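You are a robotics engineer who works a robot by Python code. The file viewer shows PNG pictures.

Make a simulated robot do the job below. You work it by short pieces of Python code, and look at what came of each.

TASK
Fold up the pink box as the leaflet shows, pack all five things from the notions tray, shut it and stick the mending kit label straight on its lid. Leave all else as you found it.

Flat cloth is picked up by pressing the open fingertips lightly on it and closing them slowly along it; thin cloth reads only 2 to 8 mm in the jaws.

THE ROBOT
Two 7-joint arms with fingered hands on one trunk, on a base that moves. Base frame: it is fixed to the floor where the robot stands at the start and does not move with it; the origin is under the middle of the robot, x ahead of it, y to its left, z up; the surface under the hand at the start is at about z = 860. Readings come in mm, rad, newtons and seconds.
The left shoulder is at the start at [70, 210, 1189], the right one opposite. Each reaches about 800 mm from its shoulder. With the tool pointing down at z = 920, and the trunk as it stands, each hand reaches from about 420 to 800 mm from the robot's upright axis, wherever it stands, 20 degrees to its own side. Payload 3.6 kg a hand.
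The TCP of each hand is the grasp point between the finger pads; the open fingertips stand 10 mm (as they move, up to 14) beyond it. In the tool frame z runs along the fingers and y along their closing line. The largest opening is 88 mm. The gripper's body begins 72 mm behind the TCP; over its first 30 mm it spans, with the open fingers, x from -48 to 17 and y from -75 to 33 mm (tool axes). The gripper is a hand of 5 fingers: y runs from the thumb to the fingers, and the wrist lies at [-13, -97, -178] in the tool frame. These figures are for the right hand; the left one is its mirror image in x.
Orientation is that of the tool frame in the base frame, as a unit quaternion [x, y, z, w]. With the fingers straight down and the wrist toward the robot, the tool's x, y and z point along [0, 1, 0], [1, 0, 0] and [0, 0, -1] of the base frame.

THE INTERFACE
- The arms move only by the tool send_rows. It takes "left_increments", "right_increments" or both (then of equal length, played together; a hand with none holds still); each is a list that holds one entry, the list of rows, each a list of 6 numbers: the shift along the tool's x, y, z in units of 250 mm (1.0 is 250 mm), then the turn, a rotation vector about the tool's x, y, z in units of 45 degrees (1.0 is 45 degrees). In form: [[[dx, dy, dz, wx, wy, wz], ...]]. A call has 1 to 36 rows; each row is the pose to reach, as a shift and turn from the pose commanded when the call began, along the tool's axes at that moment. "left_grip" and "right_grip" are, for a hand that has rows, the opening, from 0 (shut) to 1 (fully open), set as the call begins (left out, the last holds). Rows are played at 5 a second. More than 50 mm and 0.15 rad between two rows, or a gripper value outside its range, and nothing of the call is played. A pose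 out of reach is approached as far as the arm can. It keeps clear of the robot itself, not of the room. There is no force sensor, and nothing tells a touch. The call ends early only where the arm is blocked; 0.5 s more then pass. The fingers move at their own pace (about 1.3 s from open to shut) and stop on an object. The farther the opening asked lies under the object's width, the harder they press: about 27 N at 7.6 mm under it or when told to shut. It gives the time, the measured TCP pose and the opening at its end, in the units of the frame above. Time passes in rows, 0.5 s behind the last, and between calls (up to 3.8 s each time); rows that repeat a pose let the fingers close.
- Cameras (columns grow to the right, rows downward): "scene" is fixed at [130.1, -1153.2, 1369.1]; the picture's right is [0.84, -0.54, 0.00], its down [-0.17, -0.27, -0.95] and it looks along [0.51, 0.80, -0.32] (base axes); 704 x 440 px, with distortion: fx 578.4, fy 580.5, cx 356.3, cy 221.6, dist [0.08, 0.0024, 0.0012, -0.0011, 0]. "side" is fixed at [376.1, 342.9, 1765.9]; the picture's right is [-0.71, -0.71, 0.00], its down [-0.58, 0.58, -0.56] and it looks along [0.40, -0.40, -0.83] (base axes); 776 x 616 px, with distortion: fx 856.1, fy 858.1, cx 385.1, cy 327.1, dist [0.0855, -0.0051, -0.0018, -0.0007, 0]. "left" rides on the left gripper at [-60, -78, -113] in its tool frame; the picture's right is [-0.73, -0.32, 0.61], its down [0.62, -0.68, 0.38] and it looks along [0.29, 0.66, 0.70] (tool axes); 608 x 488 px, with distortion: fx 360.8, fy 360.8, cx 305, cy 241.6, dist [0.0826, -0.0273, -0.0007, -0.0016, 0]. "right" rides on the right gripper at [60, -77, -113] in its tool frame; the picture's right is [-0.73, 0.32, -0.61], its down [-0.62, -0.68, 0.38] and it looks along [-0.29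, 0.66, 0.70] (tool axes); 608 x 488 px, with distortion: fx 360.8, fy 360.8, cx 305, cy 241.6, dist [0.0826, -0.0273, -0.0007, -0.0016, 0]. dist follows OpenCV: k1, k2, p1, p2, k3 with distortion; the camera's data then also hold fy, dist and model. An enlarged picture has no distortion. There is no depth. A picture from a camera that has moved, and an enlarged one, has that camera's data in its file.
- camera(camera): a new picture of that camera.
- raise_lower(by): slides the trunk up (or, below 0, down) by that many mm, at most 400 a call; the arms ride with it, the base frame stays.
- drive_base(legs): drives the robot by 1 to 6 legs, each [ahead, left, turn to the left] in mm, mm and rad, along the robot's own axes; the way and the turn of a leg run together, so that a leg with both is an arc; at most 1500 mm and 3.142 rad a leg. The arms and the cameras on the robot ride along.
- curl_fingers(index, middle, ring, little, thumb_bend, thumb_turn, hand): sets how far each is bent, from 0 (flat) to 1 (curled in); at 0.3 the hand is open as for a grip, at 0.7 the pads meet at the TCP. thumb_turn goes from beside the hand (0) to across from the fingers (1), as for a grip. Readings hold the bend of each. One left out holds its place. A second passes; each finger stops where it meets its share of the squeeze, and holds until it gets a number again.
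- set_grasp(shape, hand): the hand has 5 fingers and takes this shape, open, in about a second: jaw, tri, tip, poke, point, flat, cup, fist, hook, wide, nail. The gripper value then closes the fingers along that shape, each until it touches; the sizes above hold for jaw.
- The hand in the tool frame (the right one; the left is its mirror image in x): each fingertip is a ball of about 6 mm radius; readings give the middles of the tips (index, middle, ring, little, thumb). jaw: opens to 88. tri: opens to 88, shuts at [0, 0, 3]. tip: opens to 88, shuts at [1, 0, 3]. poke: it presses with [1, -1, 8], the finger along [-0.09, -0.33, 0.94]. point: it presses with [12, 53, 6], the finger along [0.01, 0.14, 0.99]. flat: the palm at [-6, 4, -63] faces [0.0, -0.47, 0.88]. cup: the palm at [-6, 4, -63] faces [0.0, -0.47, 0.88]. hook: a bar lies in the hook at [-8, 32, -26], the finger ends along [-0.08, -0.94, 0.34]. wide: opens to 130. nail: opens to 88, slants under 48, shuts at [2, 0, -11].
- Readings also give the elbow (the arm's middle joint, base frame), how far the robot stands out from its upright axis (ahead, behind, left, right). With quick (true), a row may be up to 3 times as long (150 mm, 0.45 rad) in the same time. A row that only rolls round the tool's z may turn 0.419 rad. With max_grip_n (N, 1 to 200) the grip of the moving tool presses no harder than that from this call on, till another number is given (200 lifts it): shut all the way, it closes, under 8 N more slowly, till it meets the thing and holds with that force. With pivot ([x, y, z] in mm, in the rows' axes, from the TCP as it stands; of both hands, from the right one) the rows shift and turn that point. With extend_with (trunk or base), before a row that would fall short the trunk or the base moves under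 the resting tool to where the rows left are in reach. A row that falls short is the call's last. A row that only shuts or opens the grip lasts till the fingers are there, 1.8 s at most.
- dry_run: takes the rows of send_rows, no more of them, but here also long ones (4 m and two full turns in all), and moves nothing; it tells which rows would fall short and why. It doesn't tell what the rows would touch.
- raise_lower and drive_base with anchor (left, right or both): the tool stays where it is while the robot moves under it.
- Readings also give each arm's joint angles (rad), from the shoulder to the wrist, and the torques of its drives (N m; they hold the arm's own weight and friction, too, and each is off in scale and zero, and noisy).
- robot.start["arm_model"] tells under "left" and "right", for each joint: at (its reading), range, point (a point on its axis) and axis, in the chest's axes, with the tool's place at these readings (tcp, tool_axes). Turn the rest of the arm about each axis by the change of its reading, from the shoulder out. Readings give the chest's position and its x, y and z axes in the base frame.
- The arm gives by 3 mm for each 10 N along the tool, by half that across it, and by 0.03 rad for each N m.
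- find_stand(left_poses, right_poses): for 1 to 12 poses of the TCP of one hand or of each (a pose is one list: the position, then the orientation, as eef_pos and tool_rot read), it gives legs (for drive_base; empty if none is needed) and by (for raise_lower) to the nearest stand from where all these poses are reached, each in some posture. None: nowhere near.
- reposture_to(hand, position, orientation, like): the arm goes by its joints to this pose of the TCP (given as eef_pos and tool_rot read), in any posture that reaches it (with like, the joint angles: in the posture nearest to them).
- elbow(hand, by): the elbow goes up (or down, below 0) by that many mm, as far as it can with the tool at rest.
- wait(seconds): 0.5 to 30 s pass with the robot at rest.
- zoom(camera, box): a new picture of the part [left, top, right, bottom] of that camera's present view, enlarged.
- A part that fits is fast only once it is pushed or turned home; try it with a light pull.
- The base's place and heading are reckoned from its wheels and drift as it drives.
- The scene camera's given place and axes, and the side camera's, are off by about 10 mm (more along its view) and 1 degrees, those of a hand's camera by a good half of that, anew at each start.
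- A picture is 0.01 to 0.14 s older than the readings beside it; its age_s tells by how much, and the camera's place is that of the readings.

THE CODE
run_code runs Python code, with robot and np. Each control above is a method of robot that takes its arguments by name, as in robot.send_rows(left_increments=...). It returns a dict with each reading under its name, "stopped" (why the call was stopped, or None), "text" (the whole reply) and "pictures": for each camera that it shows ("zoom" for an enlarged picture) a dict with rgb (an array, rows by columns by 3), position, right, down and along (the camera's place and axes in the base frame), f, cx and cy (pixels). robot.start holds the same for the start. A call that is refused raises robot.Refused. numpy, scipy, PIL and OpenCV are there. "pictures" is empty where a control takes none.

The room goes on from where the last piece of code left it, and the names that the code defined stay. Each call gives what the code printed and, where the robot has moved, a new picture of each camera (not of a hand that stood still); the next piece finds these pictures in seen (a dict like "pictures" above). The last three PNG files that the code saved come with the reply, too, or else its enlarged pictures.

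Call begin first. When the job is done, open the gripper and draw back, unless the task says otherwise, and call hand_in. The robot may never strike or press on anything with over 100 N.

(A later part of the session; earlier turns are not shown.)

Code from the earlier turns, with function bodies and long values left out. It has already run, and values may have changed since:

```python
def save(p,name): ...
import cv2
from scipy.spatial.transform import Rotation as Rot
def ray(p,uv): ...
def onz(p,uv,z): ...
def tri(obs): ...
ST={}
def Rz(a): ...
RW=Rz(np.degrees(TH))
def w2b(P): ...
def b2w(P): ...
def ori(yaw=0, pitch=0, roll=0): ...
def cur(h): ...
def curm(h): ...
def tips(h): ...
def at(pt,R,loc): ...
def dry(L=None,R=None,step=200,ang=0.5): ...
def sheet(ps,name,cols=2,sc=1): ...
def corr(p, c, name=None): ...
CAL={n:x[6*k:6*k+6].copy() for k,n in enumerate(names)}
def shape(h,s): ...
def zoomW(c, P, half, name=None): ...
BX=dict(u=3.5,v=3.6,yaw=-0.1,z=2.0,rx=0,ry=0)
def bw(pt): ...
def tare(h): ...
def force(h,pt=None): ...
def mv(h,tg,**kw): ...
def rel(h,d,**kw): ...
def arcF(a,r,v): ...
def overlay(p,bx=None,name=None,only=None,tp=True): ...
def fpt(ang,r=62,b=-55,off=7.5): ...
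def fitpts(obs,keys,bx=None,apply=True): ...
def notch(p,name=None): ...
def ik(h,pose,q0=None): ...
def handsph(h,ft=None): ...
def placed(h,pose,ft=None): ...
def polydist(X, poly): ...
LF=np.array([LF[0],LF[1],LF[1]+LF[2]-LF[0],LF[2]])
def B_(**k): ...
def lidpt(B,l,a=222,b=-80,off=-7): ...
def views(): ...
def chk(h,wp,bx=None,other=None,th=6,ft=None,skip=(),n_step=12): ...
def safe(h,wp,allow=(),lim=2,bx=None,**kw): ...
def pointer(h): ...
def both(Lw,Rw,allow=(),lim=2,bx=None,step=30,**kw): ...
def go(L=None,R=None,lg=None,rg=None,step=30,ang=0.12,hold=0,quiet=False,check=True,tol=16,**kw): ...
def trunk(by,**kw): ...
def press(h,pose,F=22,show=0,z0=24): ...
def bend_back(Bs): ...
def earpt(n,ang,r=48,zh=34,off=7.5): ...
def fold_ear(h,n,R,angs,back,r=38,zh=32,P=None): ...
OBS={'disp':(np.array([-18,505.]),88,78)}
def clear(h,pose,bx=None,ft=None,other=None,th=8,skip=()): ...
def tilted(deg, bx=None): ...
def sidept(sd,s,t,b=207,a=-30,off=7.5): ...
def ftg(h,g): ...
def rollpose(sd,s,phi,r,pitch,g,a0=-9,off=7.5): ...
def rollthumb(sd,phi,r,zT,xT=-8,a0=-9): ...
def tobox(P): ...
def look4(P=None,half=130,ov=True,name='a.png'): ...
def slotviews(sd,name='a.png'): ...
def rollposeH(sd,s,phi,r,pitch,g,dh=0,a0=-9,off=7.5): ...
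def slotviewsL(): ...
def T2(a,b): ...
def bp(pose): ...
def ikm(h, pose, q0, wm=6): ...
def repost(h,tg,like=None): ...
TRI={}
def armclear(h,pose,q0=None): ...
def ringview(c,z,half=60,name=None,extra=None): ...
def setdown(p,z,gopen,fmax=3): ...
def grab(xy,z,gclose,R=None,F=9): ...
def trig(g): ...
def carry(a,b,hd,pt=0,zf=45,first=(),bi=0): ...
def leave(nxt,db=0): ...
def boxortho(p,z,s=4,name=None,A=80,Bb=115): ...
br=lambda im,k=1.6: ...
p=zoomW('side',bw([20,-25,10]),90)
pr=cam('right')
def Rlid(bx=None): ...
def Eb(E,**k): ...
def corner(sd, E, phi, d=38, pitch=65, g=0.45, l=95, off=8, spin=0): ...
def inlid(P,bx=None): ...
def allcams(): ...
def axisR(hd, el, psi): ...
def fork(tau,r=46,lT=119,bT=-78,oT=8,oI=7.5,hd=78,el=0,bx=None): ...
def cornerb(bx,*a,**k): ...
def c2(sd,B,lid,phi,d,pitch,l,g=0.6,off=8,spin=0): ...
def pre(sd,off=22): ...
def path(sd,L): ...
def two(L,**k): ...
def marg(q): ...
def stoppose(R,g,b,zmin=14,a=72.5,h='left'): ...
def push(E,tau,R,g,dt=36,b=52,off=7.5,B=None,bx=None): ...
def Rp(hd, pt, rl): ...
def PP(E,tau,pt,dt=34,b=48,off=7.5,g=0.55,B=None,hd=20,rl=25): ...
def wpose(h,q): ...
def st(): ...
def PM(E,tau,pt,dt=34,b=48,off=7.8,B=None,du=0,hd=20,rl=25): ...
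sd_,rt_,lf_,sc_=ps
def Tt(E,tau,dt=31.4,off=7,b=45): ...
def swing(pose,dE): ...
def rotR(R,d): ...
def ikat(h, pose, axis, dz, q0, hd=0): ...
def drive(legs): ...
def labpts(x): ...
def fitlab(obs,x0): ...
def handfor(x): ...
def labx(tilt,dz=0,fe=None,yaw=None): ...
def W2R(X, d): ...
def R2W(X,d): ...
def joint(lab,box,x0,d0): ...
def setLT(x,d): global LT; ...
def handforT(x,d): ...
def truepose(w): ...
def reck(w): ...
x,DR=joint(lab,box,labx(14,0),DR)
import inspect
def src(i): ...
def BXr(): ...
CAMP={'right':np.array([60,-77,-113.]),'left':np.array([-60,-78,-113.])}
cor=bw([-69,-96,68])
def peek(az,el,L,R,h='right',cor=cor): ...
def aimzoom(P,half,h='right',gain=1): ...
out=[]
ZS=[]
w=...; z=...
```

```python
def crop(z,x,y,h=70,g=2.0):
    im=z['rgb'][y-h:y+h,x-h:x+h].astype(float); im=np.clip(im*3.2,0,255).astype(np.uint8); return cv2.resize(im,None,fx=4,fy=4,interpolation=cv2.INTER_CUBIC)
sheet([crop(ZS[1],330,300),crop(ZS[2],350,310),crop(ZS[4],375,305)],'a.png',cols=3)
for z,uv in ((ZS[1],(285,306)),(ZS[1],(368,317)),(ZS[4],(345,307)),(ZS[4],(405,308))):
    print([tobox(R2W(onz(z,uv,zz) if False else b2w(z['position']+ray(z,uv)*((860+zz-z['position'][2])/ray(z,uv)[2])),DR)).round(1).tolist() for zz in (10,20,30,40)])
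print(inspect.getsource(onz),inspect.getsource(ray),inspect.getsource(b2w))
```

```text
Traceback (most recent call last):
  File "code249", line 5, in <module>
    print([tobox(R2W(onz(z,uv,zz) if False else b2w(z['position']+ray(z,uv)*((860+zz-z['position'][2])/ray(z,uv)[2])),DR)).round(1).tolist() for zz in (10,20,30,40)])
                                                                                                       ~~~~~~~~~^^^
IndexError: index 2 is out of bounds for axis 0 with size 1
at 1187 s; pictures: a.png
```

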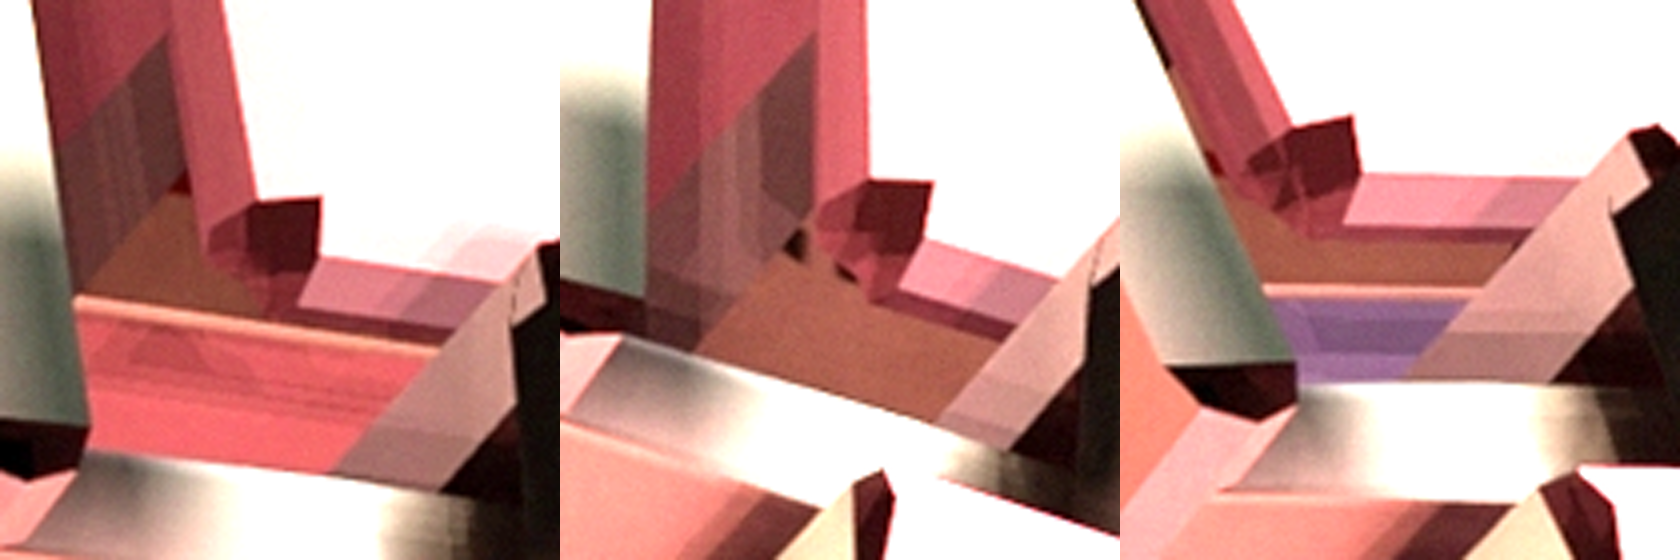

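```python
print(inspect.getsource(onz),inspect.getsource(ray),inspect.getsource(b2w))
def onzb(z,uv,zz):
    d=ray(z,uv)[0]@RW; o=b2w(z['position']); X=o+d*(zz-o[2])/d[2]; return tobox(R2W(X,DR))
for z,uv in ((ZS[1],(280,305)),(ZS[1],(368,318)),(ZS[4],(342,308)),(ZS[4],(396,308))):
    print([onzb(z,uv,zz).round(1).tolist() for zz in (10,20,30,40)])
print(OBS)
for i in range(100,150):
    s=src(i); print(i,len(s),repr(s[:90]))
```

```text
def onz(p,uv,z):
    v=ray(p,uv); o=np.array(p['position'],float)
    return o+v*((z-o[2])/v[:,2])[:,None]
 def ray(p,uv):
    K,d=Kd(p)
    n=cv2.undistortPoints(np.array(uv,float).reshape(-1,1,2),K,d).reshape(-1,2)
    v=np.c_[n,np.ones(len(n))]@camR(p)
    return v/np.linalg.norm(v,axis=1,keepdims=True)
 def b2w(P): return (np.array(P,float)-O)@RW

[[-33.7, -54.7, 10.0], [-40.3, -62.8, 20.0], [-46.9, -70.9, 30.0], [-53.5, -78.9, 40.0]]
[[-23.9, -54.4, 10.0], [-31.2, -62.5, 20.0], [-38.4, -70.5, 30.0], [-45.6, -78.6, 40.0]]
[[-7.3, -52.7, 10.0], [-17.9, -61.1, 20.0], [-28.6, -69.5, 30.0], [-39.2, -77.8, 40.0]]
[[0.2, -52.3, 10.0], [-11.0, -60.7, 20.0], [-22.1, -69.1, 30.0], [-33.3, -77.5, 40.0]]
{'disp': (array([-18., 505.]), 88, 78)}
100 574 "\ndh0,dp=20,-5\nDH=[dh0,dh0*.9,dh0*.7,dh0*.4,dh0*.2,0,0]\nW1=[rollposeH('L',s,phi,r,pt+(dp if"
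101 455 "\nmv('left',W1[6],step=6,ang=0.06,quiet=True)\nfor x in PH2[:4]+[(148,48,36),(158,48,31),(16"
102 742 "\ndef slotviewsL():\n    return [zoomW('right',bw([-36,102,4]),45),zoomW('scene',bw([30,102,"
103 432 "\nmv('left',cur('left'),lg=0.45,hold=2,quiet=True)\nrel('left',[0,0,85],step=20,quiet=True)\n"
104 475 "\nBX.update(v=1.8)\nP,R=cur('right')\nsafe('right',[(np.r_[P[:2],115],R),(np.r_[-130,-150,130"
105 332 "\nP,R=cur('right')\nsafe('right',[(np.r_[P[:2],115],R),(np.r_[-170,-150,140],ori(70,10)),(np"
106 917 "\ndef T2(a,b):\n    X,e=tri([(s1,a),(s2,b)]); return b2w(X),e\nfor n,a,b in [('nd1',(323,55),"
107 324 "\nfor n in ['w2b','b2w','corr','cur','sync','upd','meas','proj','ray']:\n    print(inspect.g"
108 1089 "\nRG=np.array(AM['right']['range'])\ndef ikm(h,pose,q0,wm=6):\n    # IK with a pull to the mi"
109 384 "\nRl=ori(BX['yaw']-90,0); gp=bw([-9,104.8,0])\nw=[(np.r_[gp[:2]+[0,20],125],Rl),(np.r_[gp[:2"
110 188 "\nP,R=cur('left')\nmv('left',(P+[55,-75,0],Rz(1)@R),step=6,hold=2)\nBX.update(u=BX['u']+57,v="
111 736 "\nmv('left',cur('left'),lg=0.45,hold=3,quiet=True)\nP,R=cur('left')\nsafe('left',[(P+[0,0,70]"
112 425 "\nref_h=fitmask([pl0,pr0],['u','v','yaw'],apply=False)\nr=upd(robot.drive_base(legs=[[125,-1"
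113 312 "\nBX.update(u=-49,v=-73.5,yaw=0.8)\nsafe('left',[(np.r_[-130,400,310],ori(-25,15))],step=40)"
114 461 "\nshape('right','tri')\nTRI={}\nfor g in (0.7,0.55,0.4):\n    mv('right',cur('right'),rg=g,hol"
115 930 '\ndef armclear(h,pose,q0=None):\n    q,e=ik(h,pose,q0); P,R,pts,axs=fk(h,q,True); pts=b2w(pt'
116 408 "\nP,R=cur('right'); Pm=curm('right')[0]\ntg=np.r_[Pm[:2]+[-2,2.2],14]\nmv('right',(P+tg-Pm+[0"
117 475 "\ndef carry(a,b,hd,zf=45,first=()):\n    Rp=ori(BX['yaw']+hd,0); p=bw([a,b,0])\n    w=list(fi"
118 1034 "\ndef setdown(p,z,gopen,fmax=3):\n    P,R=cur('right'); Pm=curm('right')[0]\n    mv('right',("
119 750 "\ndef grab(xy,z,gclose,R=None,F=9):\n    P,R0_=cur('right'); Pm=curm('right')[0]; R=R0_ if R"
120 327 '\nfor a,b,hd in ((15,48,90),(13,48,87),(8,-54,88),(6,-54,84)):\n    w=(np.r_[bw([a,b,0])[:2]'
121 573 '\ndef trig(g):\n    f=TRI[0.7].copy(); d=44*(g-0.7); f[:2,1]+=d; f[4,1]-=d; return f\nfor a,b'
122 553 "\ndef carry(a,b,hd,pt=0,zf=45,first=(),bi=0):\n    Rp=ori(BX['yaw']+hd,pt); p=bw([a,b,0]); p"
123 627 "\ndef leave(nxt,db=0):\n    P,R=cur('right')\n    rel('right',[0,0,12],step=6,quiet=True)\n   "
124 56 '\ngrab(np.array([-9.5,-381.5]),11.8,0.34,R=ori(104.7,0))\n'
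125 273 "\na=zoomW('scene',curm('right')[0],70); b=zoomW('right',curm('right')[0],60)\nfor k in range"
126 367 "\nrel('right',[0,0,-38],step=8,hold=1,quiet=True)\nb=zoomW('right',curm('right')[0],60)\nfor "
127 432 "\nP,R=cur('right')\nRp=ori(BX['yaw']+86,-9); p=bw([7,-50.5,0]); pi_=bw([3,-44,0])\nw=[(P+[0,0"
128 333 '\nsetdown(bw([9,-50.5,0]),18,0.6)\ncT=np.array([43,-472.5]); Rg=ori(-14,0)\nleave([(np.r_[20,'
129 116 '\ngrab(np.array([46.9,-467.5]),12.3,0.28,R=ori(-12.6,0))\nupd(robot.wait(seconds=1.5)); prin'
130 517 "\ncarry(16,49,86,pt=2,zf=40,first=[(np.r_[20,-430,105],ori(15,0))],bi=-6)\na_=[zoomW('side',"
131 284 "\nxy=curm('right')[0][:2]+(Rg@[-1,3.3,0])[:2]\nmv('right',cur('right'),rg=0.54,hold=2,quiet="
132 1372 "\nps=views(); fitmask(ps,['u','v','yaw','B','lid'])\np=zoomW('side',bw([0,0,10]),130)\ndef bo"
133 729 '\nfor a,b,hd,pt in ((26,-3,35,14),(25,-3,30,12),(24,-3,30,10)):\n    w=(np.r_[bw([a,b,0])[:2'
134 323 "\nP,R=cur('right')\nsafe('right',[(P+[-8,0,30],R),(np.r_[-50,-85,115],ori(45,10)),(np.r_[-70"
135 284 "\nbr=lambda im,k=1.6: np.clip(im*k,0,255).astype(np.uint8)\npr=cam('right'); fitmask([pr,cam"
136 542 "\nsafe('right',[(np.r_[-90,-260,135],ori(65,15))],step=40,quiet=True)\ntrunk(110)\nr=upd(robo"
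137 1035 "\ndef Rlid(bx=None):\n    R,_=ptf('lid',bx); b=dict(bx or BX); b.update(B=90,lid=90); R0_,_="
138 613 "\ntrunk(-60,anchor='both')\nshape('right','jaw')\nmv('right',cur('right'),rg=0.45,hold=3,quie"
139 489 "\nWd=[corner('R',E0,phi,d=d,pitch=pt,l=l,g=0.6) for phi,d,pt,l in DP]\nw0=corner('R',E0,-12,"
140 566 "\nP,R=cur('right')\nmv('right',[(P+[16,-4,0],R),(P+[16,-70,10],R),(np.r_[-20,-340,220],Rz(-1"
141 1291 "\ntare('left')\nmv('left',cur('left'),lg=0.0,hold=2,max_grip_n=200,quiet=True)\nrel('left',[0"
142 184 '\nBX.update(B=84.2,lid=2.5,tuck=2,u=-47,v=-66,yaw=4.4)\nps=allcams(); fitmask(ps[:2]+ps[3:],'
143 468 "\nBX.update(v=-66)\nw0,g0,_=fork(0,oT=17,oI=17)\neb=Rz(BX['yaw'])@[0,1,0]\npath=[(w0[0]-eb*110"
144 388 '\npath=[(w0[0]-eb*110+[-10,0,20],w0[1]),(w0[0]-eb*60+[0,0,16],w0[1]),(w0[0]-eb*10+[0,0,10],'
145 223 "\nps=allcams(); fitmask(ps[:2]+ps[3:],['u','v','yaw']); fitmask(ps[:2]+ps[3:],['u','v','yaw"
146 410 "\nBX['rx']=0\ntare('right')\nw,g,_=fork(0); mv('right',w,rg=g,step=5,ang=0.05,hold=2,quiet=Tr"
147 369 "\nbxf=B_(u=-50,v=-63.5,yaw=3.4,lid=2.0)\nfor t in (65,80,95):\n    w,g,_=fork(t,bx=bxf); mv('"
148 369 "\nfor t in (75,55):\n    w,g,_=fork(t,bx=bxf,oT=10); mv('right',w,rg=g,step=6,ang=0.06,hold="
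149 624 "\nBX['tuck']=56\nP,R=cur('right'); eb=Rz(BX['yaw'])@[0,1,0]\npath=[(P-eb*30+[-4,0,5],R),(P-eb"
at 1187 s; pictures: none, as the robot has not moved
```

```python
sheet([br(p['rgb']),br(pr['rgb']),br(sd_['rgb']),br(rt_['rgb'])],'a.png')
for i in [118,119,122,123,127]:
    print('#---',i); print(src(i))
print({g:np.round(v,1).tolist() for g,v in TRI.items()})
```

```text
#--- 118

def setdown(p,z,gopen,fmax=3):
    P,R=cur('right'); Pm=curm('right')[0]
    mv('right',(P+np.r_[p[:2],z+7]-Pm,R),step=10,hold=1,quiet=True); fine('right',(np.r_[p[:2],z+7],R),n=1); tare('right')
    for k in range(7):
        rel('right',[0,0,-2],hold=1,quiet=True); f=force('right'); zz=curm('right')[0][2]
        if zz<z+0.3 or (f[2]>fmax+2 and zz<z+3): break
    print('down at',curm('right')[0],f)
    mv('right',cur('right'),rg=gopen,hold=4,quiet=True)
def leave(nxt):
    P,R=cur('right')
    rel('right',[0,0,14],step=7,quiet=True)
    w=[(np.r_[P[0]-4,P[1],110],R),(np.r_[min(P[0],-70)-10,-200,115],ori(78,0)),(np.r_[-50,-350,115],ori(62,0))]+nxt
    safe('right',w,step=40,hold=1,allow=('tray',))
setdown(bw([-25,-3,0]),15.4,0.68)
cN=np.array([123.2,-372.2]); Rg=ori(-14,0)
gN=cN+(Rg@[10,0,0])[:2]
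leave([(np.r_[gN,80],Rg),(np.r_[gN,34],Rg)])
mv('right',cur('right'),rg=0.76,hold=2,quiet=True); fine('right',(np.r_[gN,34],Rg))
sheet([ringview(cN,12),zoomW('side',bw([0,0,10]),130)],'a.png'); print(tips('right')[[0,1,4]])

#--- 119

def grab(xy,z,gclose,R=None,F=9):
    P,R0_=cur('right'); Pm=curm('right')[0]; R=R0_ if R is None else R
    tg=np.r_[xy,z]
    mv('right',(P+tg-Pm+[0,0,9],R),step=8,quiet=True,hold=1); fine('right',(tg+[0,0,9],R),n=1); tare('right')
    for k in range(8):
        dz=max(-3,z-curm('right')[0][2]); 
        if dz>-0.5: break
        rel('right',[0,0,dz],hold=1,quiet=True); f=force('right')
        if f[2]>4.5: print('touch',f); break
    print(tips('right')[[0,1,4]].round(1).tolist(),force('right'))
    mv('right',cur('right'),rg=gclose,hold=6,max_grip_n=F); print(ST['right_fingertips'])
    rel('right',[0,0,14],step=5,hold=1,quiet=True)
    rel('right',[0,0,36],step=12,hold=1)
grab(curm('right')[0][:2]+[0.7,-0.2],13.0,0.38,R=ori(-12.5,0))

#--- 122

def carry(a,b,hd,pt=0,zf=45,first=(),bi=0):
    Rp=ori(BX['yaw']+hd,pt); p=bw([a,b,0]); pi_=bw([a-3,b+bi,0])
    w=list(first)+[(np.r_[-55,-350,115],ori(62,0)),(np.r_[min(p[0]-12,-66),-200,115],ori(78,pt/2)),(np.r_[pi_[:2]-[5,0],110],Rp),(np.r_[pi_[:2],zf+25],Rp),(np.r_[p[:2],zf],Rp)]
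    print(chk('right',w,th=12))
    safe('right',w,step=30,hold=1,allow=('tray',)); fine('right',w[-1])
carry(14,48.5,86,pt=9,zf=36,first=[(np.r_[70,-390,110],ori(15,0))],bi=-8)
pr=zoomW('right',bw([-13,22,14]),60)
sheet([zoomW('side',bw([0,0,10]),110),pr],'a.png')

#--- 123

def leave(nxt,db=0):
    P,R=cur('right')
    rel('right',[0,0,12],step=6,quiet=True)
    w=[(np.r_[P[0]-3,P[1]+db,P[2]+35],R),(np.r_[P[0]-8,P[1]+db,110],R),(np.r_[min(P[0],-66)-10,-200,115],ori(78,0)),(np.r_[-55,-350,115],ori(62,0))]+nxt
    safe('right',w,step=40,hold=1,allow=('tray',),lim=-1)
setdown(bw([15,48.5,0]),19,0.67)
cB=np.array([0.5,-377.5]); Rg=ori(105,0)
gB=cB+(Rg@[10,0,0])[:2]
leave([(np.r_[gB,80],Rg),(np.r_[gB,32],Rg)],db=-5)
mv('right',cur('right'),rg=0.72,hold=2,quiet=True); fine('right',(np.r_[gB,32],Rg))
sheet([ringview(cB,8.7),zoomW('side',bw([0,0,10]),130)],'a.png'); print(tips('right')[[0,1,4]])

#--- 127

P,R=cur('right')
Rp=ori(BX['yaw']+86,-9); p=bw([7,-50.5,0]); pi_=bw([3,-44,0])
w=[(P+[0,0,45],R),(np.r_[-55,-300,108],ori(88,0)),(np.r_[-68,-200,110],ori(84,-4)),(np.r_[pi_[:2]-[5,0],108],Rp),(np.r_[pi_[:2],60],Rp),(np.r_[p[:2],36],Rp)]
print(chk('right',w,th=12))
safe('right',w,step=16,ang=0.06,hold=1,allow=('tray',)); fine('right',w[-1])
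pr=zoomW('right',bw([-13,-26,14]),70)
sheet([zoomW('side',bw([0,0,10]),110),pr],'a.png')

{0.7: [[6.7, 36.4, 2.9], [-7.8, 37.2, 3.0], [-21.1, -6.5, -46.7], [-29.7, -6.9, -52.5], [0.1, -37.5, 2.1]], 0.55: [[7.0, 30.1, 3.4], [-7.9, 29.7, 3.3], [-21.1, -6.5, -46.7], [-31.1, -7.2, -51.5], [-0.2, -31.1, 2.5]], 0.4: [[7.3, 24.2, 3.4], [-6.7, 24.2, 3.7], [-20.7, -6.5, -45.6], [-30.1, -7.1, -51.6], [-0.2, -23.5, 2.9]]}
at 1187 s; pictures: a.png
```

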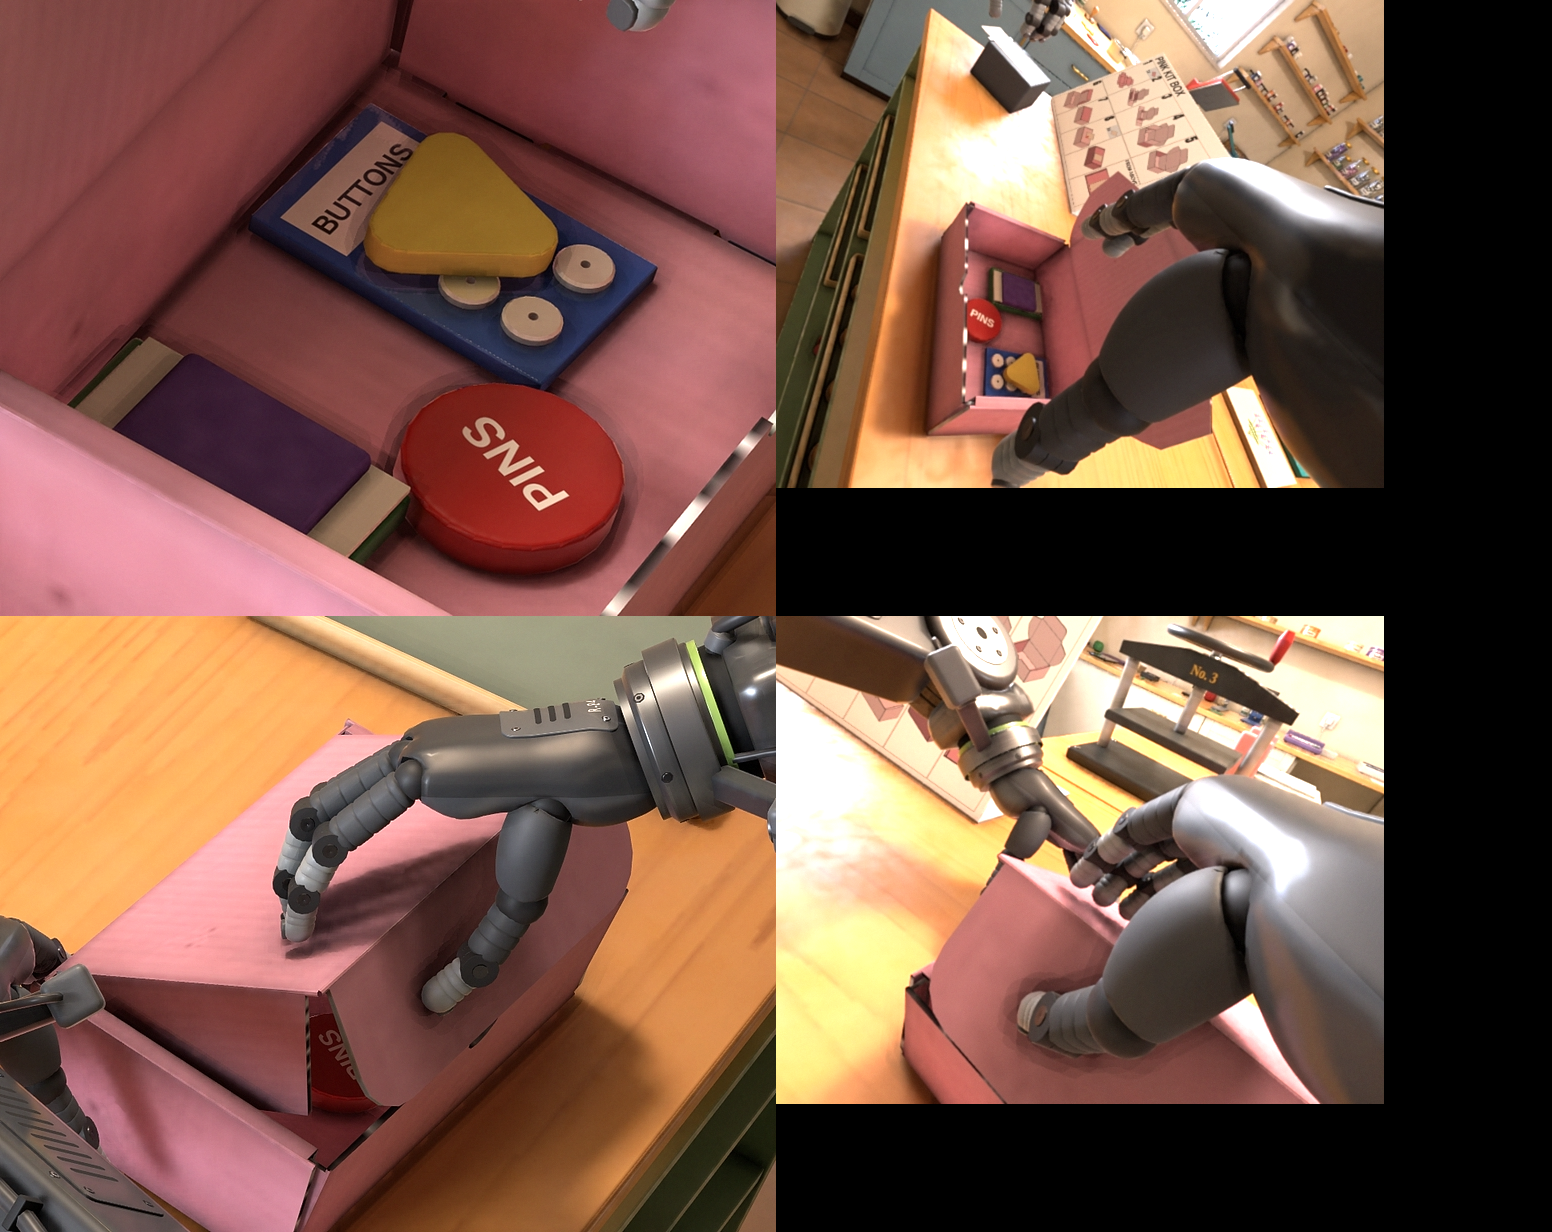

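```python
DRC=np.array(DR,float).copy()
def drift(p,c):
    if c in('side','scene'):
        p['position']=w2b(W2R(b2w(p['position']),DRC)); Q=RW@Rz(-DRC[2])@RW.T
        for k in('right','down','along'): p[k]=Q@np.array(p[k])
    p['name']=c; return p
def cam(c): return drift(corr(robot.camera(camera=c)['pictures'][c],CAL[c]),c)
def zoom(c,box): return drift(corr(robot.zoom(camera=c,box=[int(x) for x in box])['pictures']['zoom'],CAL[c]),c)
BXT=dict(BX); BX.update(BXr()); LFT=LF.copy(); LF=np.array([W2R(x,DRC) for x in LFT]); OBS['disp']=(W2R([-18,505,0],DRC)[:2],88,78)
DR=np.zeros(3)
print(BX['u'],BX['v'],BX['yaw'])
shape('right','tip'); mv('right',cur('right'),rg=0.8,hold=4,quiet=True); TIPF=np.array(ST['right_fingertips'],float); print(TIPF)
def holdpose(hd,rl,a0=0,z=72.8+5,b=-106.5,ft=None):
    ft=TIPF if ft is None else ft
    R=Rp(hd,0,rl); d=R@(ft[0]-ft[4]); e=Rz(BX['yaw'])@[1,0,0]
    Q=Rot.align_vectors([e],[d/np.linalg.norm(d)])[0].as_matrix(); R=Q@R
    return at(bw([a0,b,0])+[0,0,z],R,(ft[0]+ft[4])/2)
q0=np.array(ST['right_joint angles'])
for rl in (15,25,35):
    w=holdpose(0,rl); q,e=ikm('right',w,q0); print(rl,w[0],np.round(q,2),round(e,1),round(marg(q),2),[ (E,clear('right',w,B_(lid=180-BX['B']-E),th=6)) for E in (0,30,55)])
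qL=np.array(ST['left_joint angles'])
for yw in (0,-15,-30):
  for pt in (30,45,60):
    R=ori(BX['yaw']+yw,pt); F=ftg('left',.8); wl=at(bw([-74,0,0])+[0,0,67.5],R,F[4]); q,e=ikm('left',wl,qL)
    print(yw,pt,np.round(q,2),round(e,1),round(marg(q),2),clear('left',wl,ft=F,other=placed('right',holdpose(0,25)),th=8))
ps=look4(bw([0,0,60]),150,ov=['F','lid','sL','sR'])
```

```text
-39.40690744618468 -79.22456857659824 -2.0186081969780094
right tip [0.32, 0.93, 0.95, 0.96, 0.34, 0.97] [[-0.5, 47.9, 2.2], [-6.6, -2.3, -38.6], [-20.9, -6.1, -45.9], [-31.3, -6.7, -51.8], [-0.3, -46.8, 1.4]] 80.3
[[ -0.5  40.9   3.8]
 [ -6.6  -2.3 -38.6]
 [-21.4  -6.6 -47.7]
 [-31.3  -6.7 -51.8]
 [  0.6 -42.1   2.6]]
15 [ -42.6 -186.5   80.9] [ 1.3  0.5 -1.5  1.4  0.9 -1.   1.3] 0.0 0.46 [(0, ['idx-lid 4', 'thumb-lid 3', 'thumb-eFR 1', 'idx-eBR 3', 'idx-sR -1', 'thumb-sR -1', 'idx-tR -2', 'thumb-tR -2', 'idx-iR -2', 'thumb-iR -2', 'idx-dR 4', 'thumb-dR 3']), (30, ['idx-lid 4', 'thumb-eFR 1', 'idx-eBR 3', 'idx-sR -1', 'thumb-sR -1', 'idx-tR -2', 'thumb-tR -2', 'idx-iR -2', 'thumb-iR -2', 'idx-dR 3', 'thumb-dR 5']), (55, ['thumb-eFR 1', 'idx-eBR 3', 'idx-sR -1', 'thumb-sR -1', 'idx-tR -2', 'thumb-tR -2', 'idx-iR -2', 'thumb-iR -2', 'idx-dR 3'])]
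25 [ -42.7 -187.1   80.7] [ 1.2  0.5 -1.4  1.5  0.9 -0.9  1.2] 0.0 0.55 [(0, ['idx-lid 4', 'thumb-lid 3', 'thumb-eFR 1', 'idx-eBR 3', 'idx-sR -1', 'thumb-sR -1', 'idx-tR -2', 'thumb-tR -2', 'idx-iR -2', 'thumb-iR -2', 'idx-dR 4', 'thumb-dR 3']), (30, ['idx-lid 5', 'thumb-eFR 1', 'idx-eBR 3', 'idx-sR -1', 'thumb-sR -1', 'idx-tR -2', 'thumb-tR -2', 'idx-iR -2', 'thumb-iR -2', 'idx-dR 3', 'thumb-dR 5']), (55, ['thumb-eFR 1', 'idx-eBR 3', 'idx-sR -1', 'thumb-sR -1', 'idx-tR -2', 'thumb-tR -2', 'idx-iR -2', 'thumb-iR -2', 'idx-dR 3'])]
35 [ -42.7 -187.6   80.4] [ 1.   0.6 -1.2  1.5  0.9 -0.8  1.1] 0.0 0.65 [(0, ['idx-lid 4', 'thumb-lid 3', 'thumb-eFR 1', 'idx-eBR 3', 'idx-sR -1', 'thumb-sR -1', 'idx-tR -2', 'thumb-tR -2', 'idx-iR -2', 'thumb-iR -2', 'idx-dR 4', 'thumb-dR 3']), (30, ['idx-lid 5', 'thumb-eFR 1', 'idx-eBR 3', 'idx-sR -1', 'thumb-sR -1', 'idx-tR -2', 'thumb-tR -2', 'idx-iR -2', 'thumb-iR -2', 'idx-dR 3', 'thumb-dR 5']), (55, ['thumb-eFR 1', 'idx-eBR 3', 'idx-sR -1', 'thumb-sR -1', 'idx-tR -2', 'thumb-tR -2', 'idx-iR -2', 'thumb-iR -2', 'idx-dR 3'])]
0 30 [ 0.4  0.2 -0.6  1.9  2.9  1.2 -2.4] 0.0 0.0 ['thumb-F -2', 'thumb-lid -1', 'thumb-tuck -1']
0 45 [ 0.4  0.3 -0.8  1.9  2.5  1.  -2.1] 0.0 0.32 ['thumb-F -2', 'thumb-lid -1', 'thumb-tuck -1']
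0 60 [ 0.3  0.3 -0.7  1.9  2.1  0.8 -1.8] 0.0 0.63 ['thumb-F -2', 'thumb-lid -1', 'thumb-tuck -1']
-15 30 [ 1.9  0.4 -2.6  1.9  2.9  0.9 -0.6] 28.3 0.0 ['thumb-F -2', 'thumb-lid -1', 'thumb-tuck -1']
-15 45 [ 0.8  0.7 -1.3  1.9  2.7  0.9 -1.7] 0.0 0.15 ['thumb-F -2', 'thumb-lid -1', 'thumb-tuck -1']
-15 60 [ 0.5  0.6 -0.9  1.9  2.2  0.7 -1.6] 0.0 0.65 ['thumb-F -2', 'thumb-lid -1', 'thumb-tuck -1']
-30 30 [ 1.8  0.5 -2.4  1.8  2.9  0.7 -0.8] 0.0 0.0 ['thumb-F -2', 'thumb-lid -1', 'thumb-tuck -1']
-30 45 [ 1.2  0.8 -1.7  1.9  2.6  0.6 -1.3] 0.0 0.28 ['thumb-F -2', 'thumb-lid -1', 'thumb-tuck -1']
-30 60 [ 0.6  0.7 -1.1  1.8  2.   0.4 -1.2] 0.0 0.7 ['thumb-F -2', 'thumb-lid -1', 'thumb-tuck -1']
at 1190 s; pictures: scene, right, side, a.png
```

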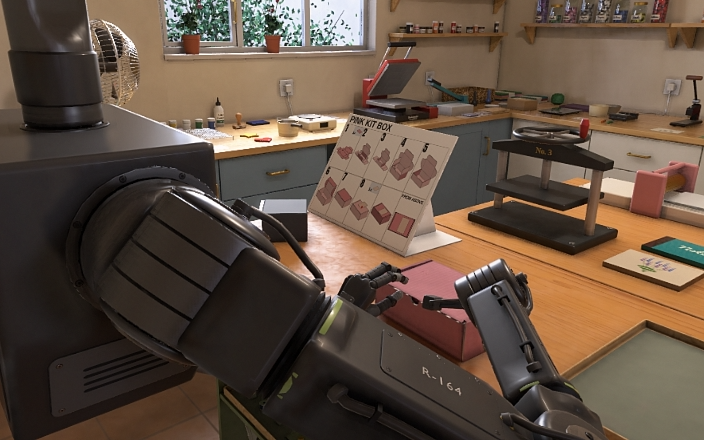

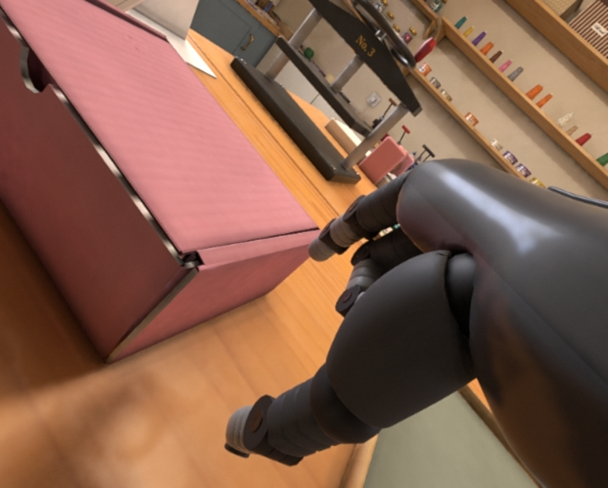

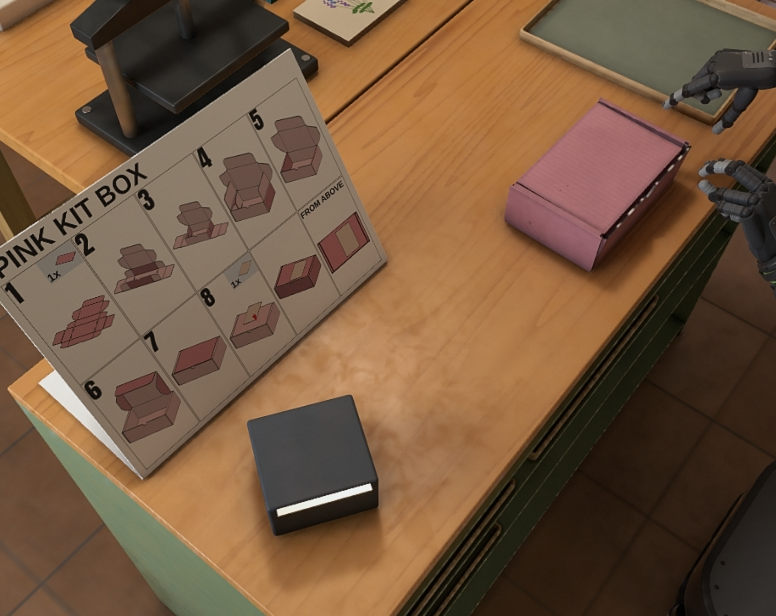

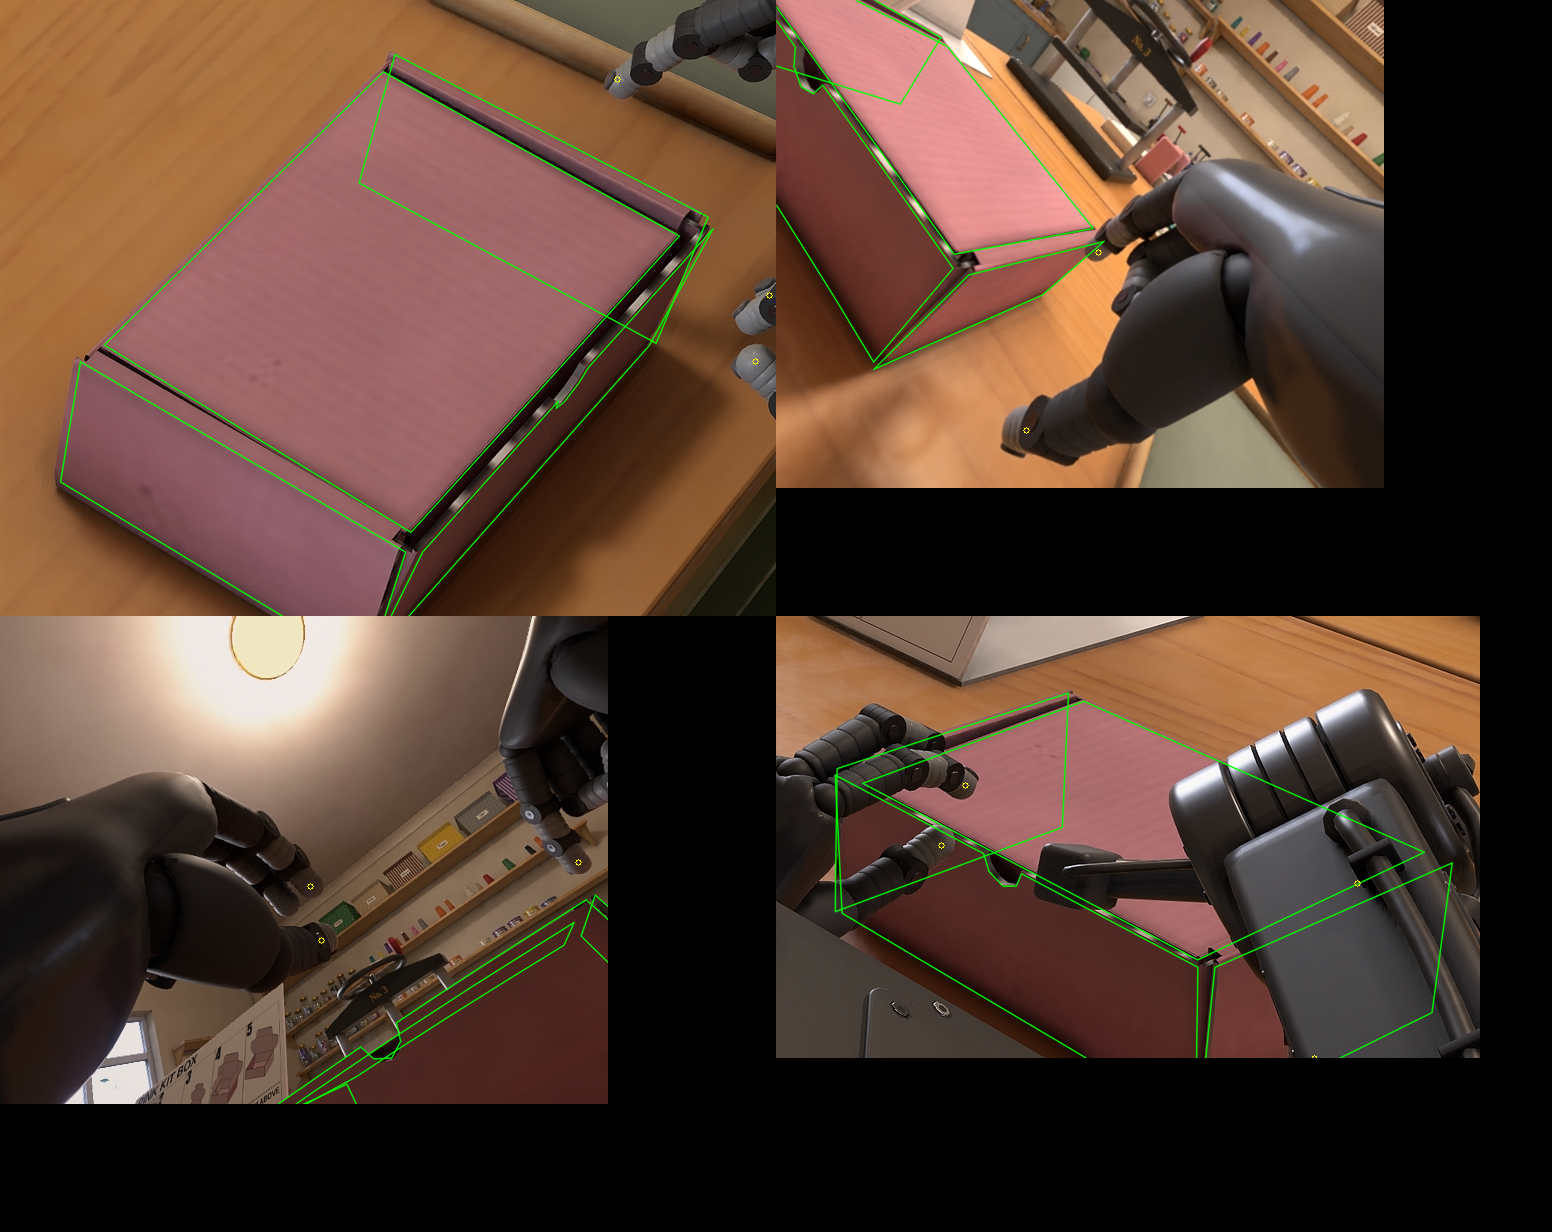

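```python
WH=holdpose(0,30,z=72.8+6+10)
P,R=cur('right')
safe('right',[(P+[10,0,25],R),(WH[0]+[-10,-15,15],WH[1]),WH],step=20,hold=1)
shape('left','jaw'); mv('left',cur('left'),lg=0.8,hold=4,quiet=True); FL_=np.array(ST['left_fingertips'],float); print(FL_)
RN=ori(BX['yaw']-8,55)
def TH(a,z,b=0,R=None): return at(bw([a,b,0])+[0,0,z],RN if R is None else R,FL_[4])
safe('left',[TH(-110,95),TH(-92,72)],step=15,hold=1)
print(tobox(tips('right')[[0,4]]),tobox(tips('left')[4]))
z1=zoomW('side',bw([-70,0,66]),45); z2=zoomW('side',bw([0,-105,72]),75); z3=zoomW('left',bw([-74,0,66]),40); z4=zoomW('right',bw([-74,0,66]),40)
sheet([z1,z2,z3,z4],'a.png')
```

```text
right P [ -45.2 -187.9   92.6] err [-2.5 -0.6  1. ] rerr [-0.  -0.2  0.2] w 71.1 q [0.92, 0.46, -0.92, 1.5, 0.78, -1.0, 0.99] elb [-372.5 -461.4  185.4]
left jaw [0.32, 0.33, 0.38, 0.47, 0.35, 0.98] [[-5.1, 46.5, 2.9], [9.5, 46.3, 3.8], [24.4, 41.8, 0.2], [34.3, 34.0, -11.1], [0.7, -47.9, 2.4]] 80.7
[[ -5.2  40.8   3.3]
 [  9.   41.4   2.7]
 [ 23.2  41.6   0.4]
 [ 36.5  41.9 -12.7]
 [  0.1 -42.2   2.6]]
left P [-110.9  -83.2  108.3] err [-1.3 -3.3  0.7] rerr [-0.2 -0.   0.4] w 71.9 q [0.34, 0.46, -0.83, 1.97, 2.34, 0.82, -1.88] elb [-487.8  191.    81.2]
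[[  38.9 -107.2   90. ]
 [ -44.1 -107.5   89.7]] [-93.2  -3.6  72.2]
at 1197 s; pictures: scene, right, left, side, a.png
```

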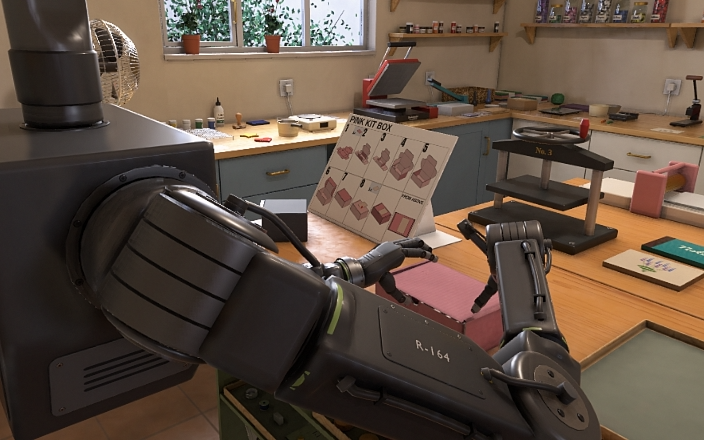

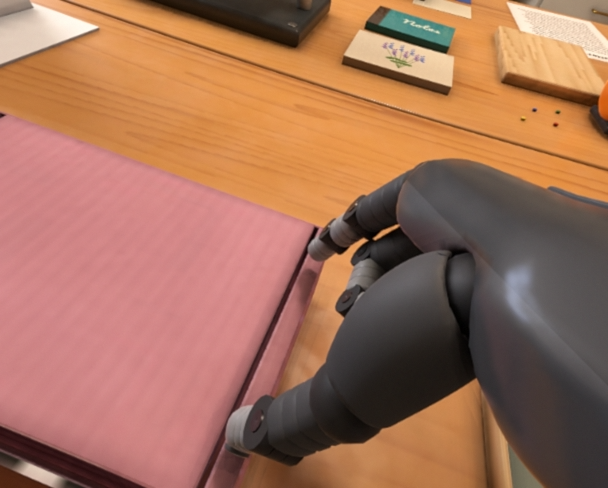

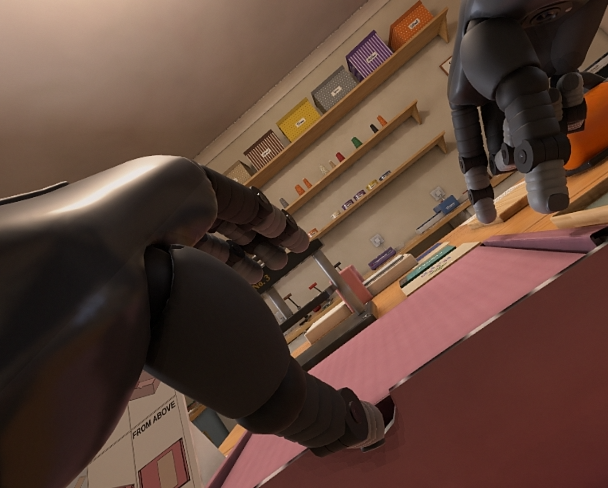

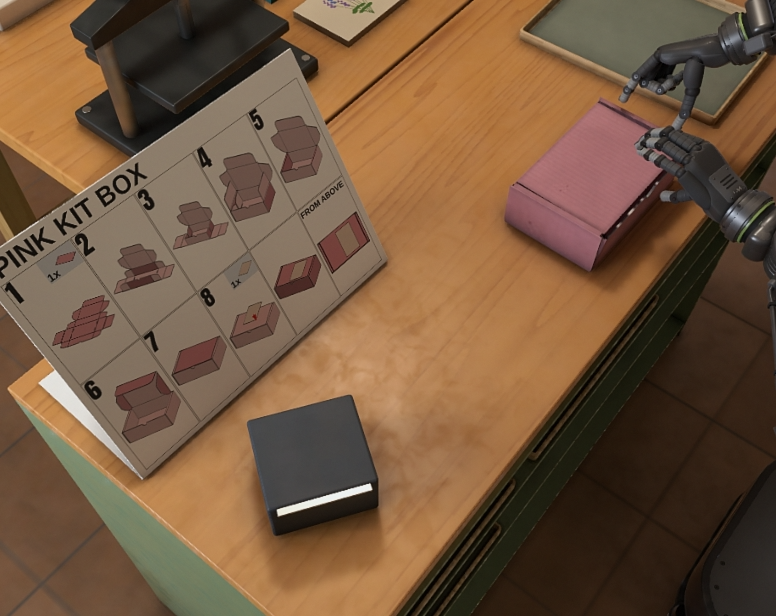

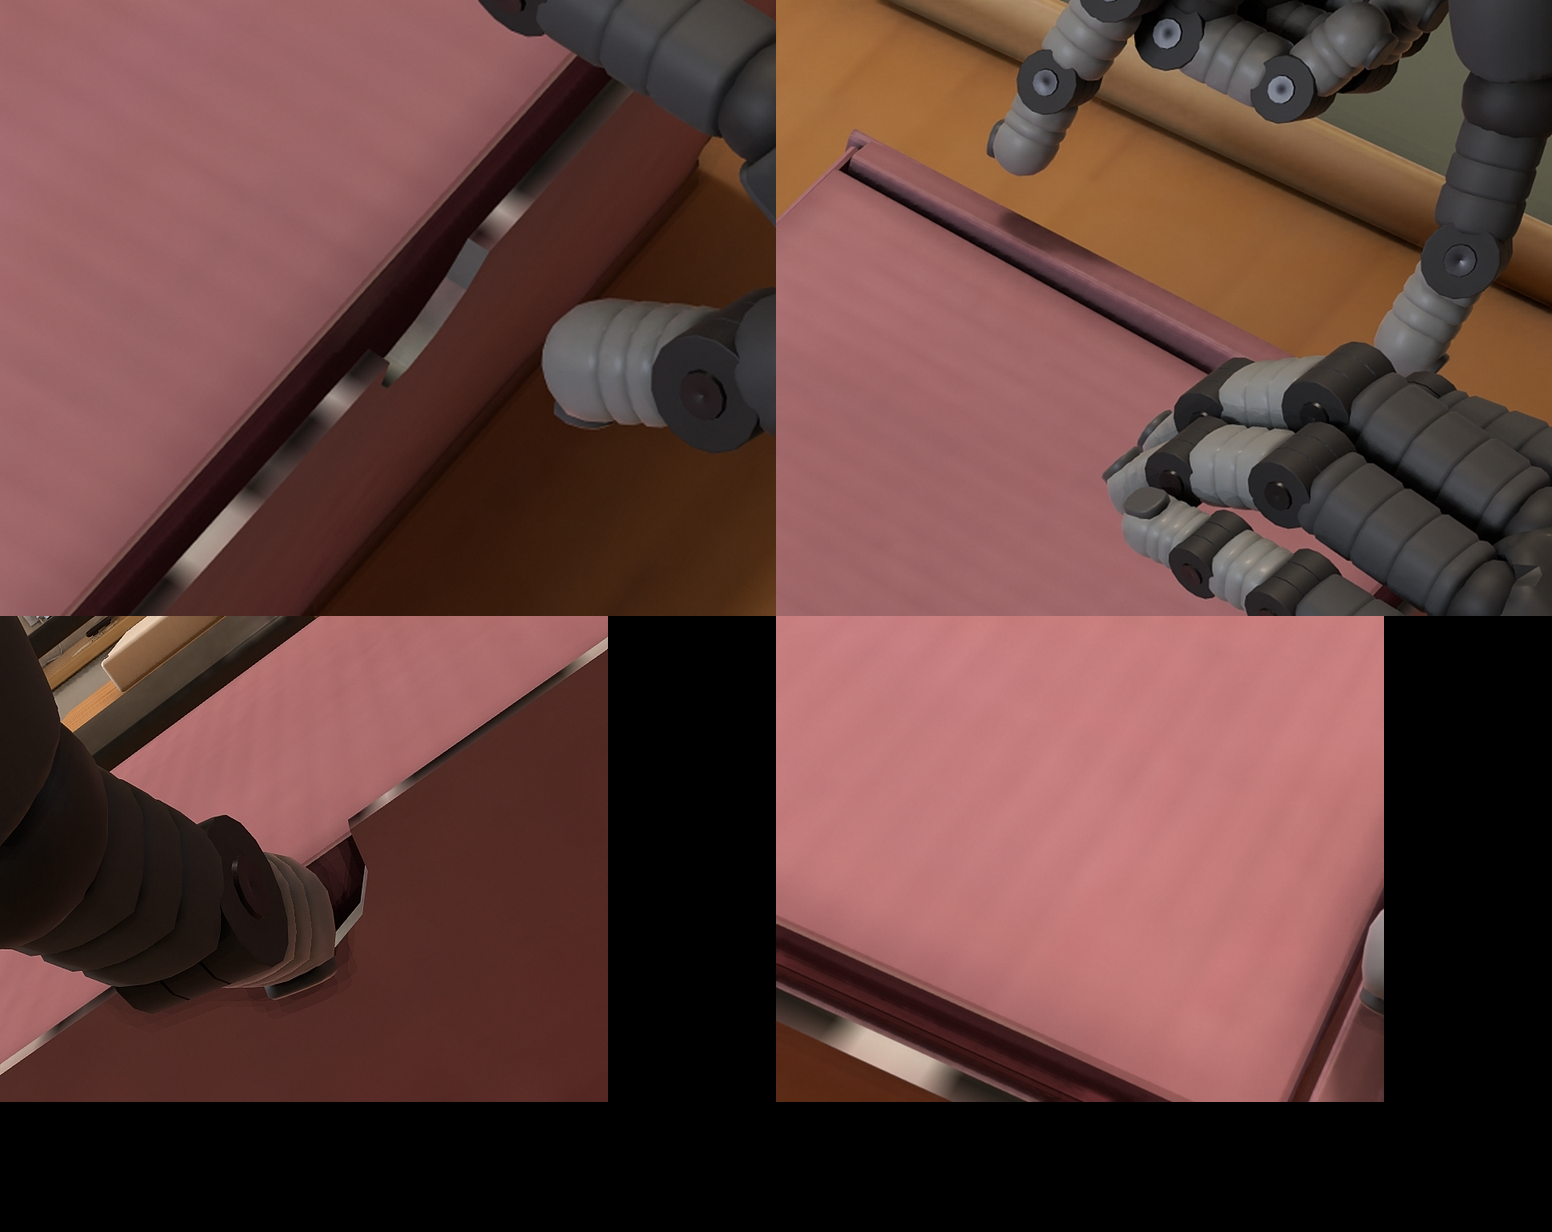

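```python
def onb(z,uv,zz):
    d=ray(z,uv)[0]@RW; o=b2w(z['position']); X=o+d*(zz-o[2])/d[2]; return tobox(X)
print(onb(z1,(388,365),71.3),onb(z1,(490,248),71.3),onb(z1,(300,335),68.3))
X,e=tri([(z1,(490,248)),(z3,(349,204))]); print(tobox(b2w(X)),e)
print('rim',onb(z2,(1010-776,243),72.8),onb(z2,(1020-776,222),72.8))
rel('right',[1.5,1.3,-7],step=4,hold=1,quiet=True); tare('right')
for k in range(9):
    rel('right',[0,0,-2],quiet=True,hold=1); f=force('right'); print(f,tobox(tips('right')[[0,4]]).round(1).tolist())
    if f[2]>15: break
z2=zoomW('side',bw([0,-105,72]),75); z3=zoomW('left',bw([0,-105,72]),70); sheet([z2,z3],'a.png')
```

```text
[-75.4  12.7  71.3] [-75.1 -10.3  71.3] [-64.5  12.2  68.3]
[-75.  -10.9  70.4] [0.2, 0.2]
rim [  32.3 -100.    72.8] [  33.9 -106.3   72.8]
[ 0.1  0.7 -0.5] [[41.4, -105.3, 81.0], [-41.6, -105.7, 80.7]]
[1.6 1.1 0.8] [[41.5, -105.8, 79.6], [-41.5, -106.1, 79.3]]
[ 0.7 -0.6  4.6] [[42.2, -105.6, 80.0], [-40.8, -106.1, 80.2]]
[ 0.9 -0.1  6.6] [[43.2, -105.6, 77.4], [-40.7, -105.8, 79.7]]
[ 0.2 -0.  10.1] [[43.5, -105.6, 77.4], [-39.9, -106.1, 79.4]]
[-0.5 -0.9 13.8] [[41.6, -106.9, 77.2], [-41.7, -106.4, 78.7]]
[-0.7 -1.5 16.8] [[43.5, -107.3, 76.5], [-40.1, -105.8, 78.4]]
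at 1203 s; pictures: scene, right, side, a.png
```

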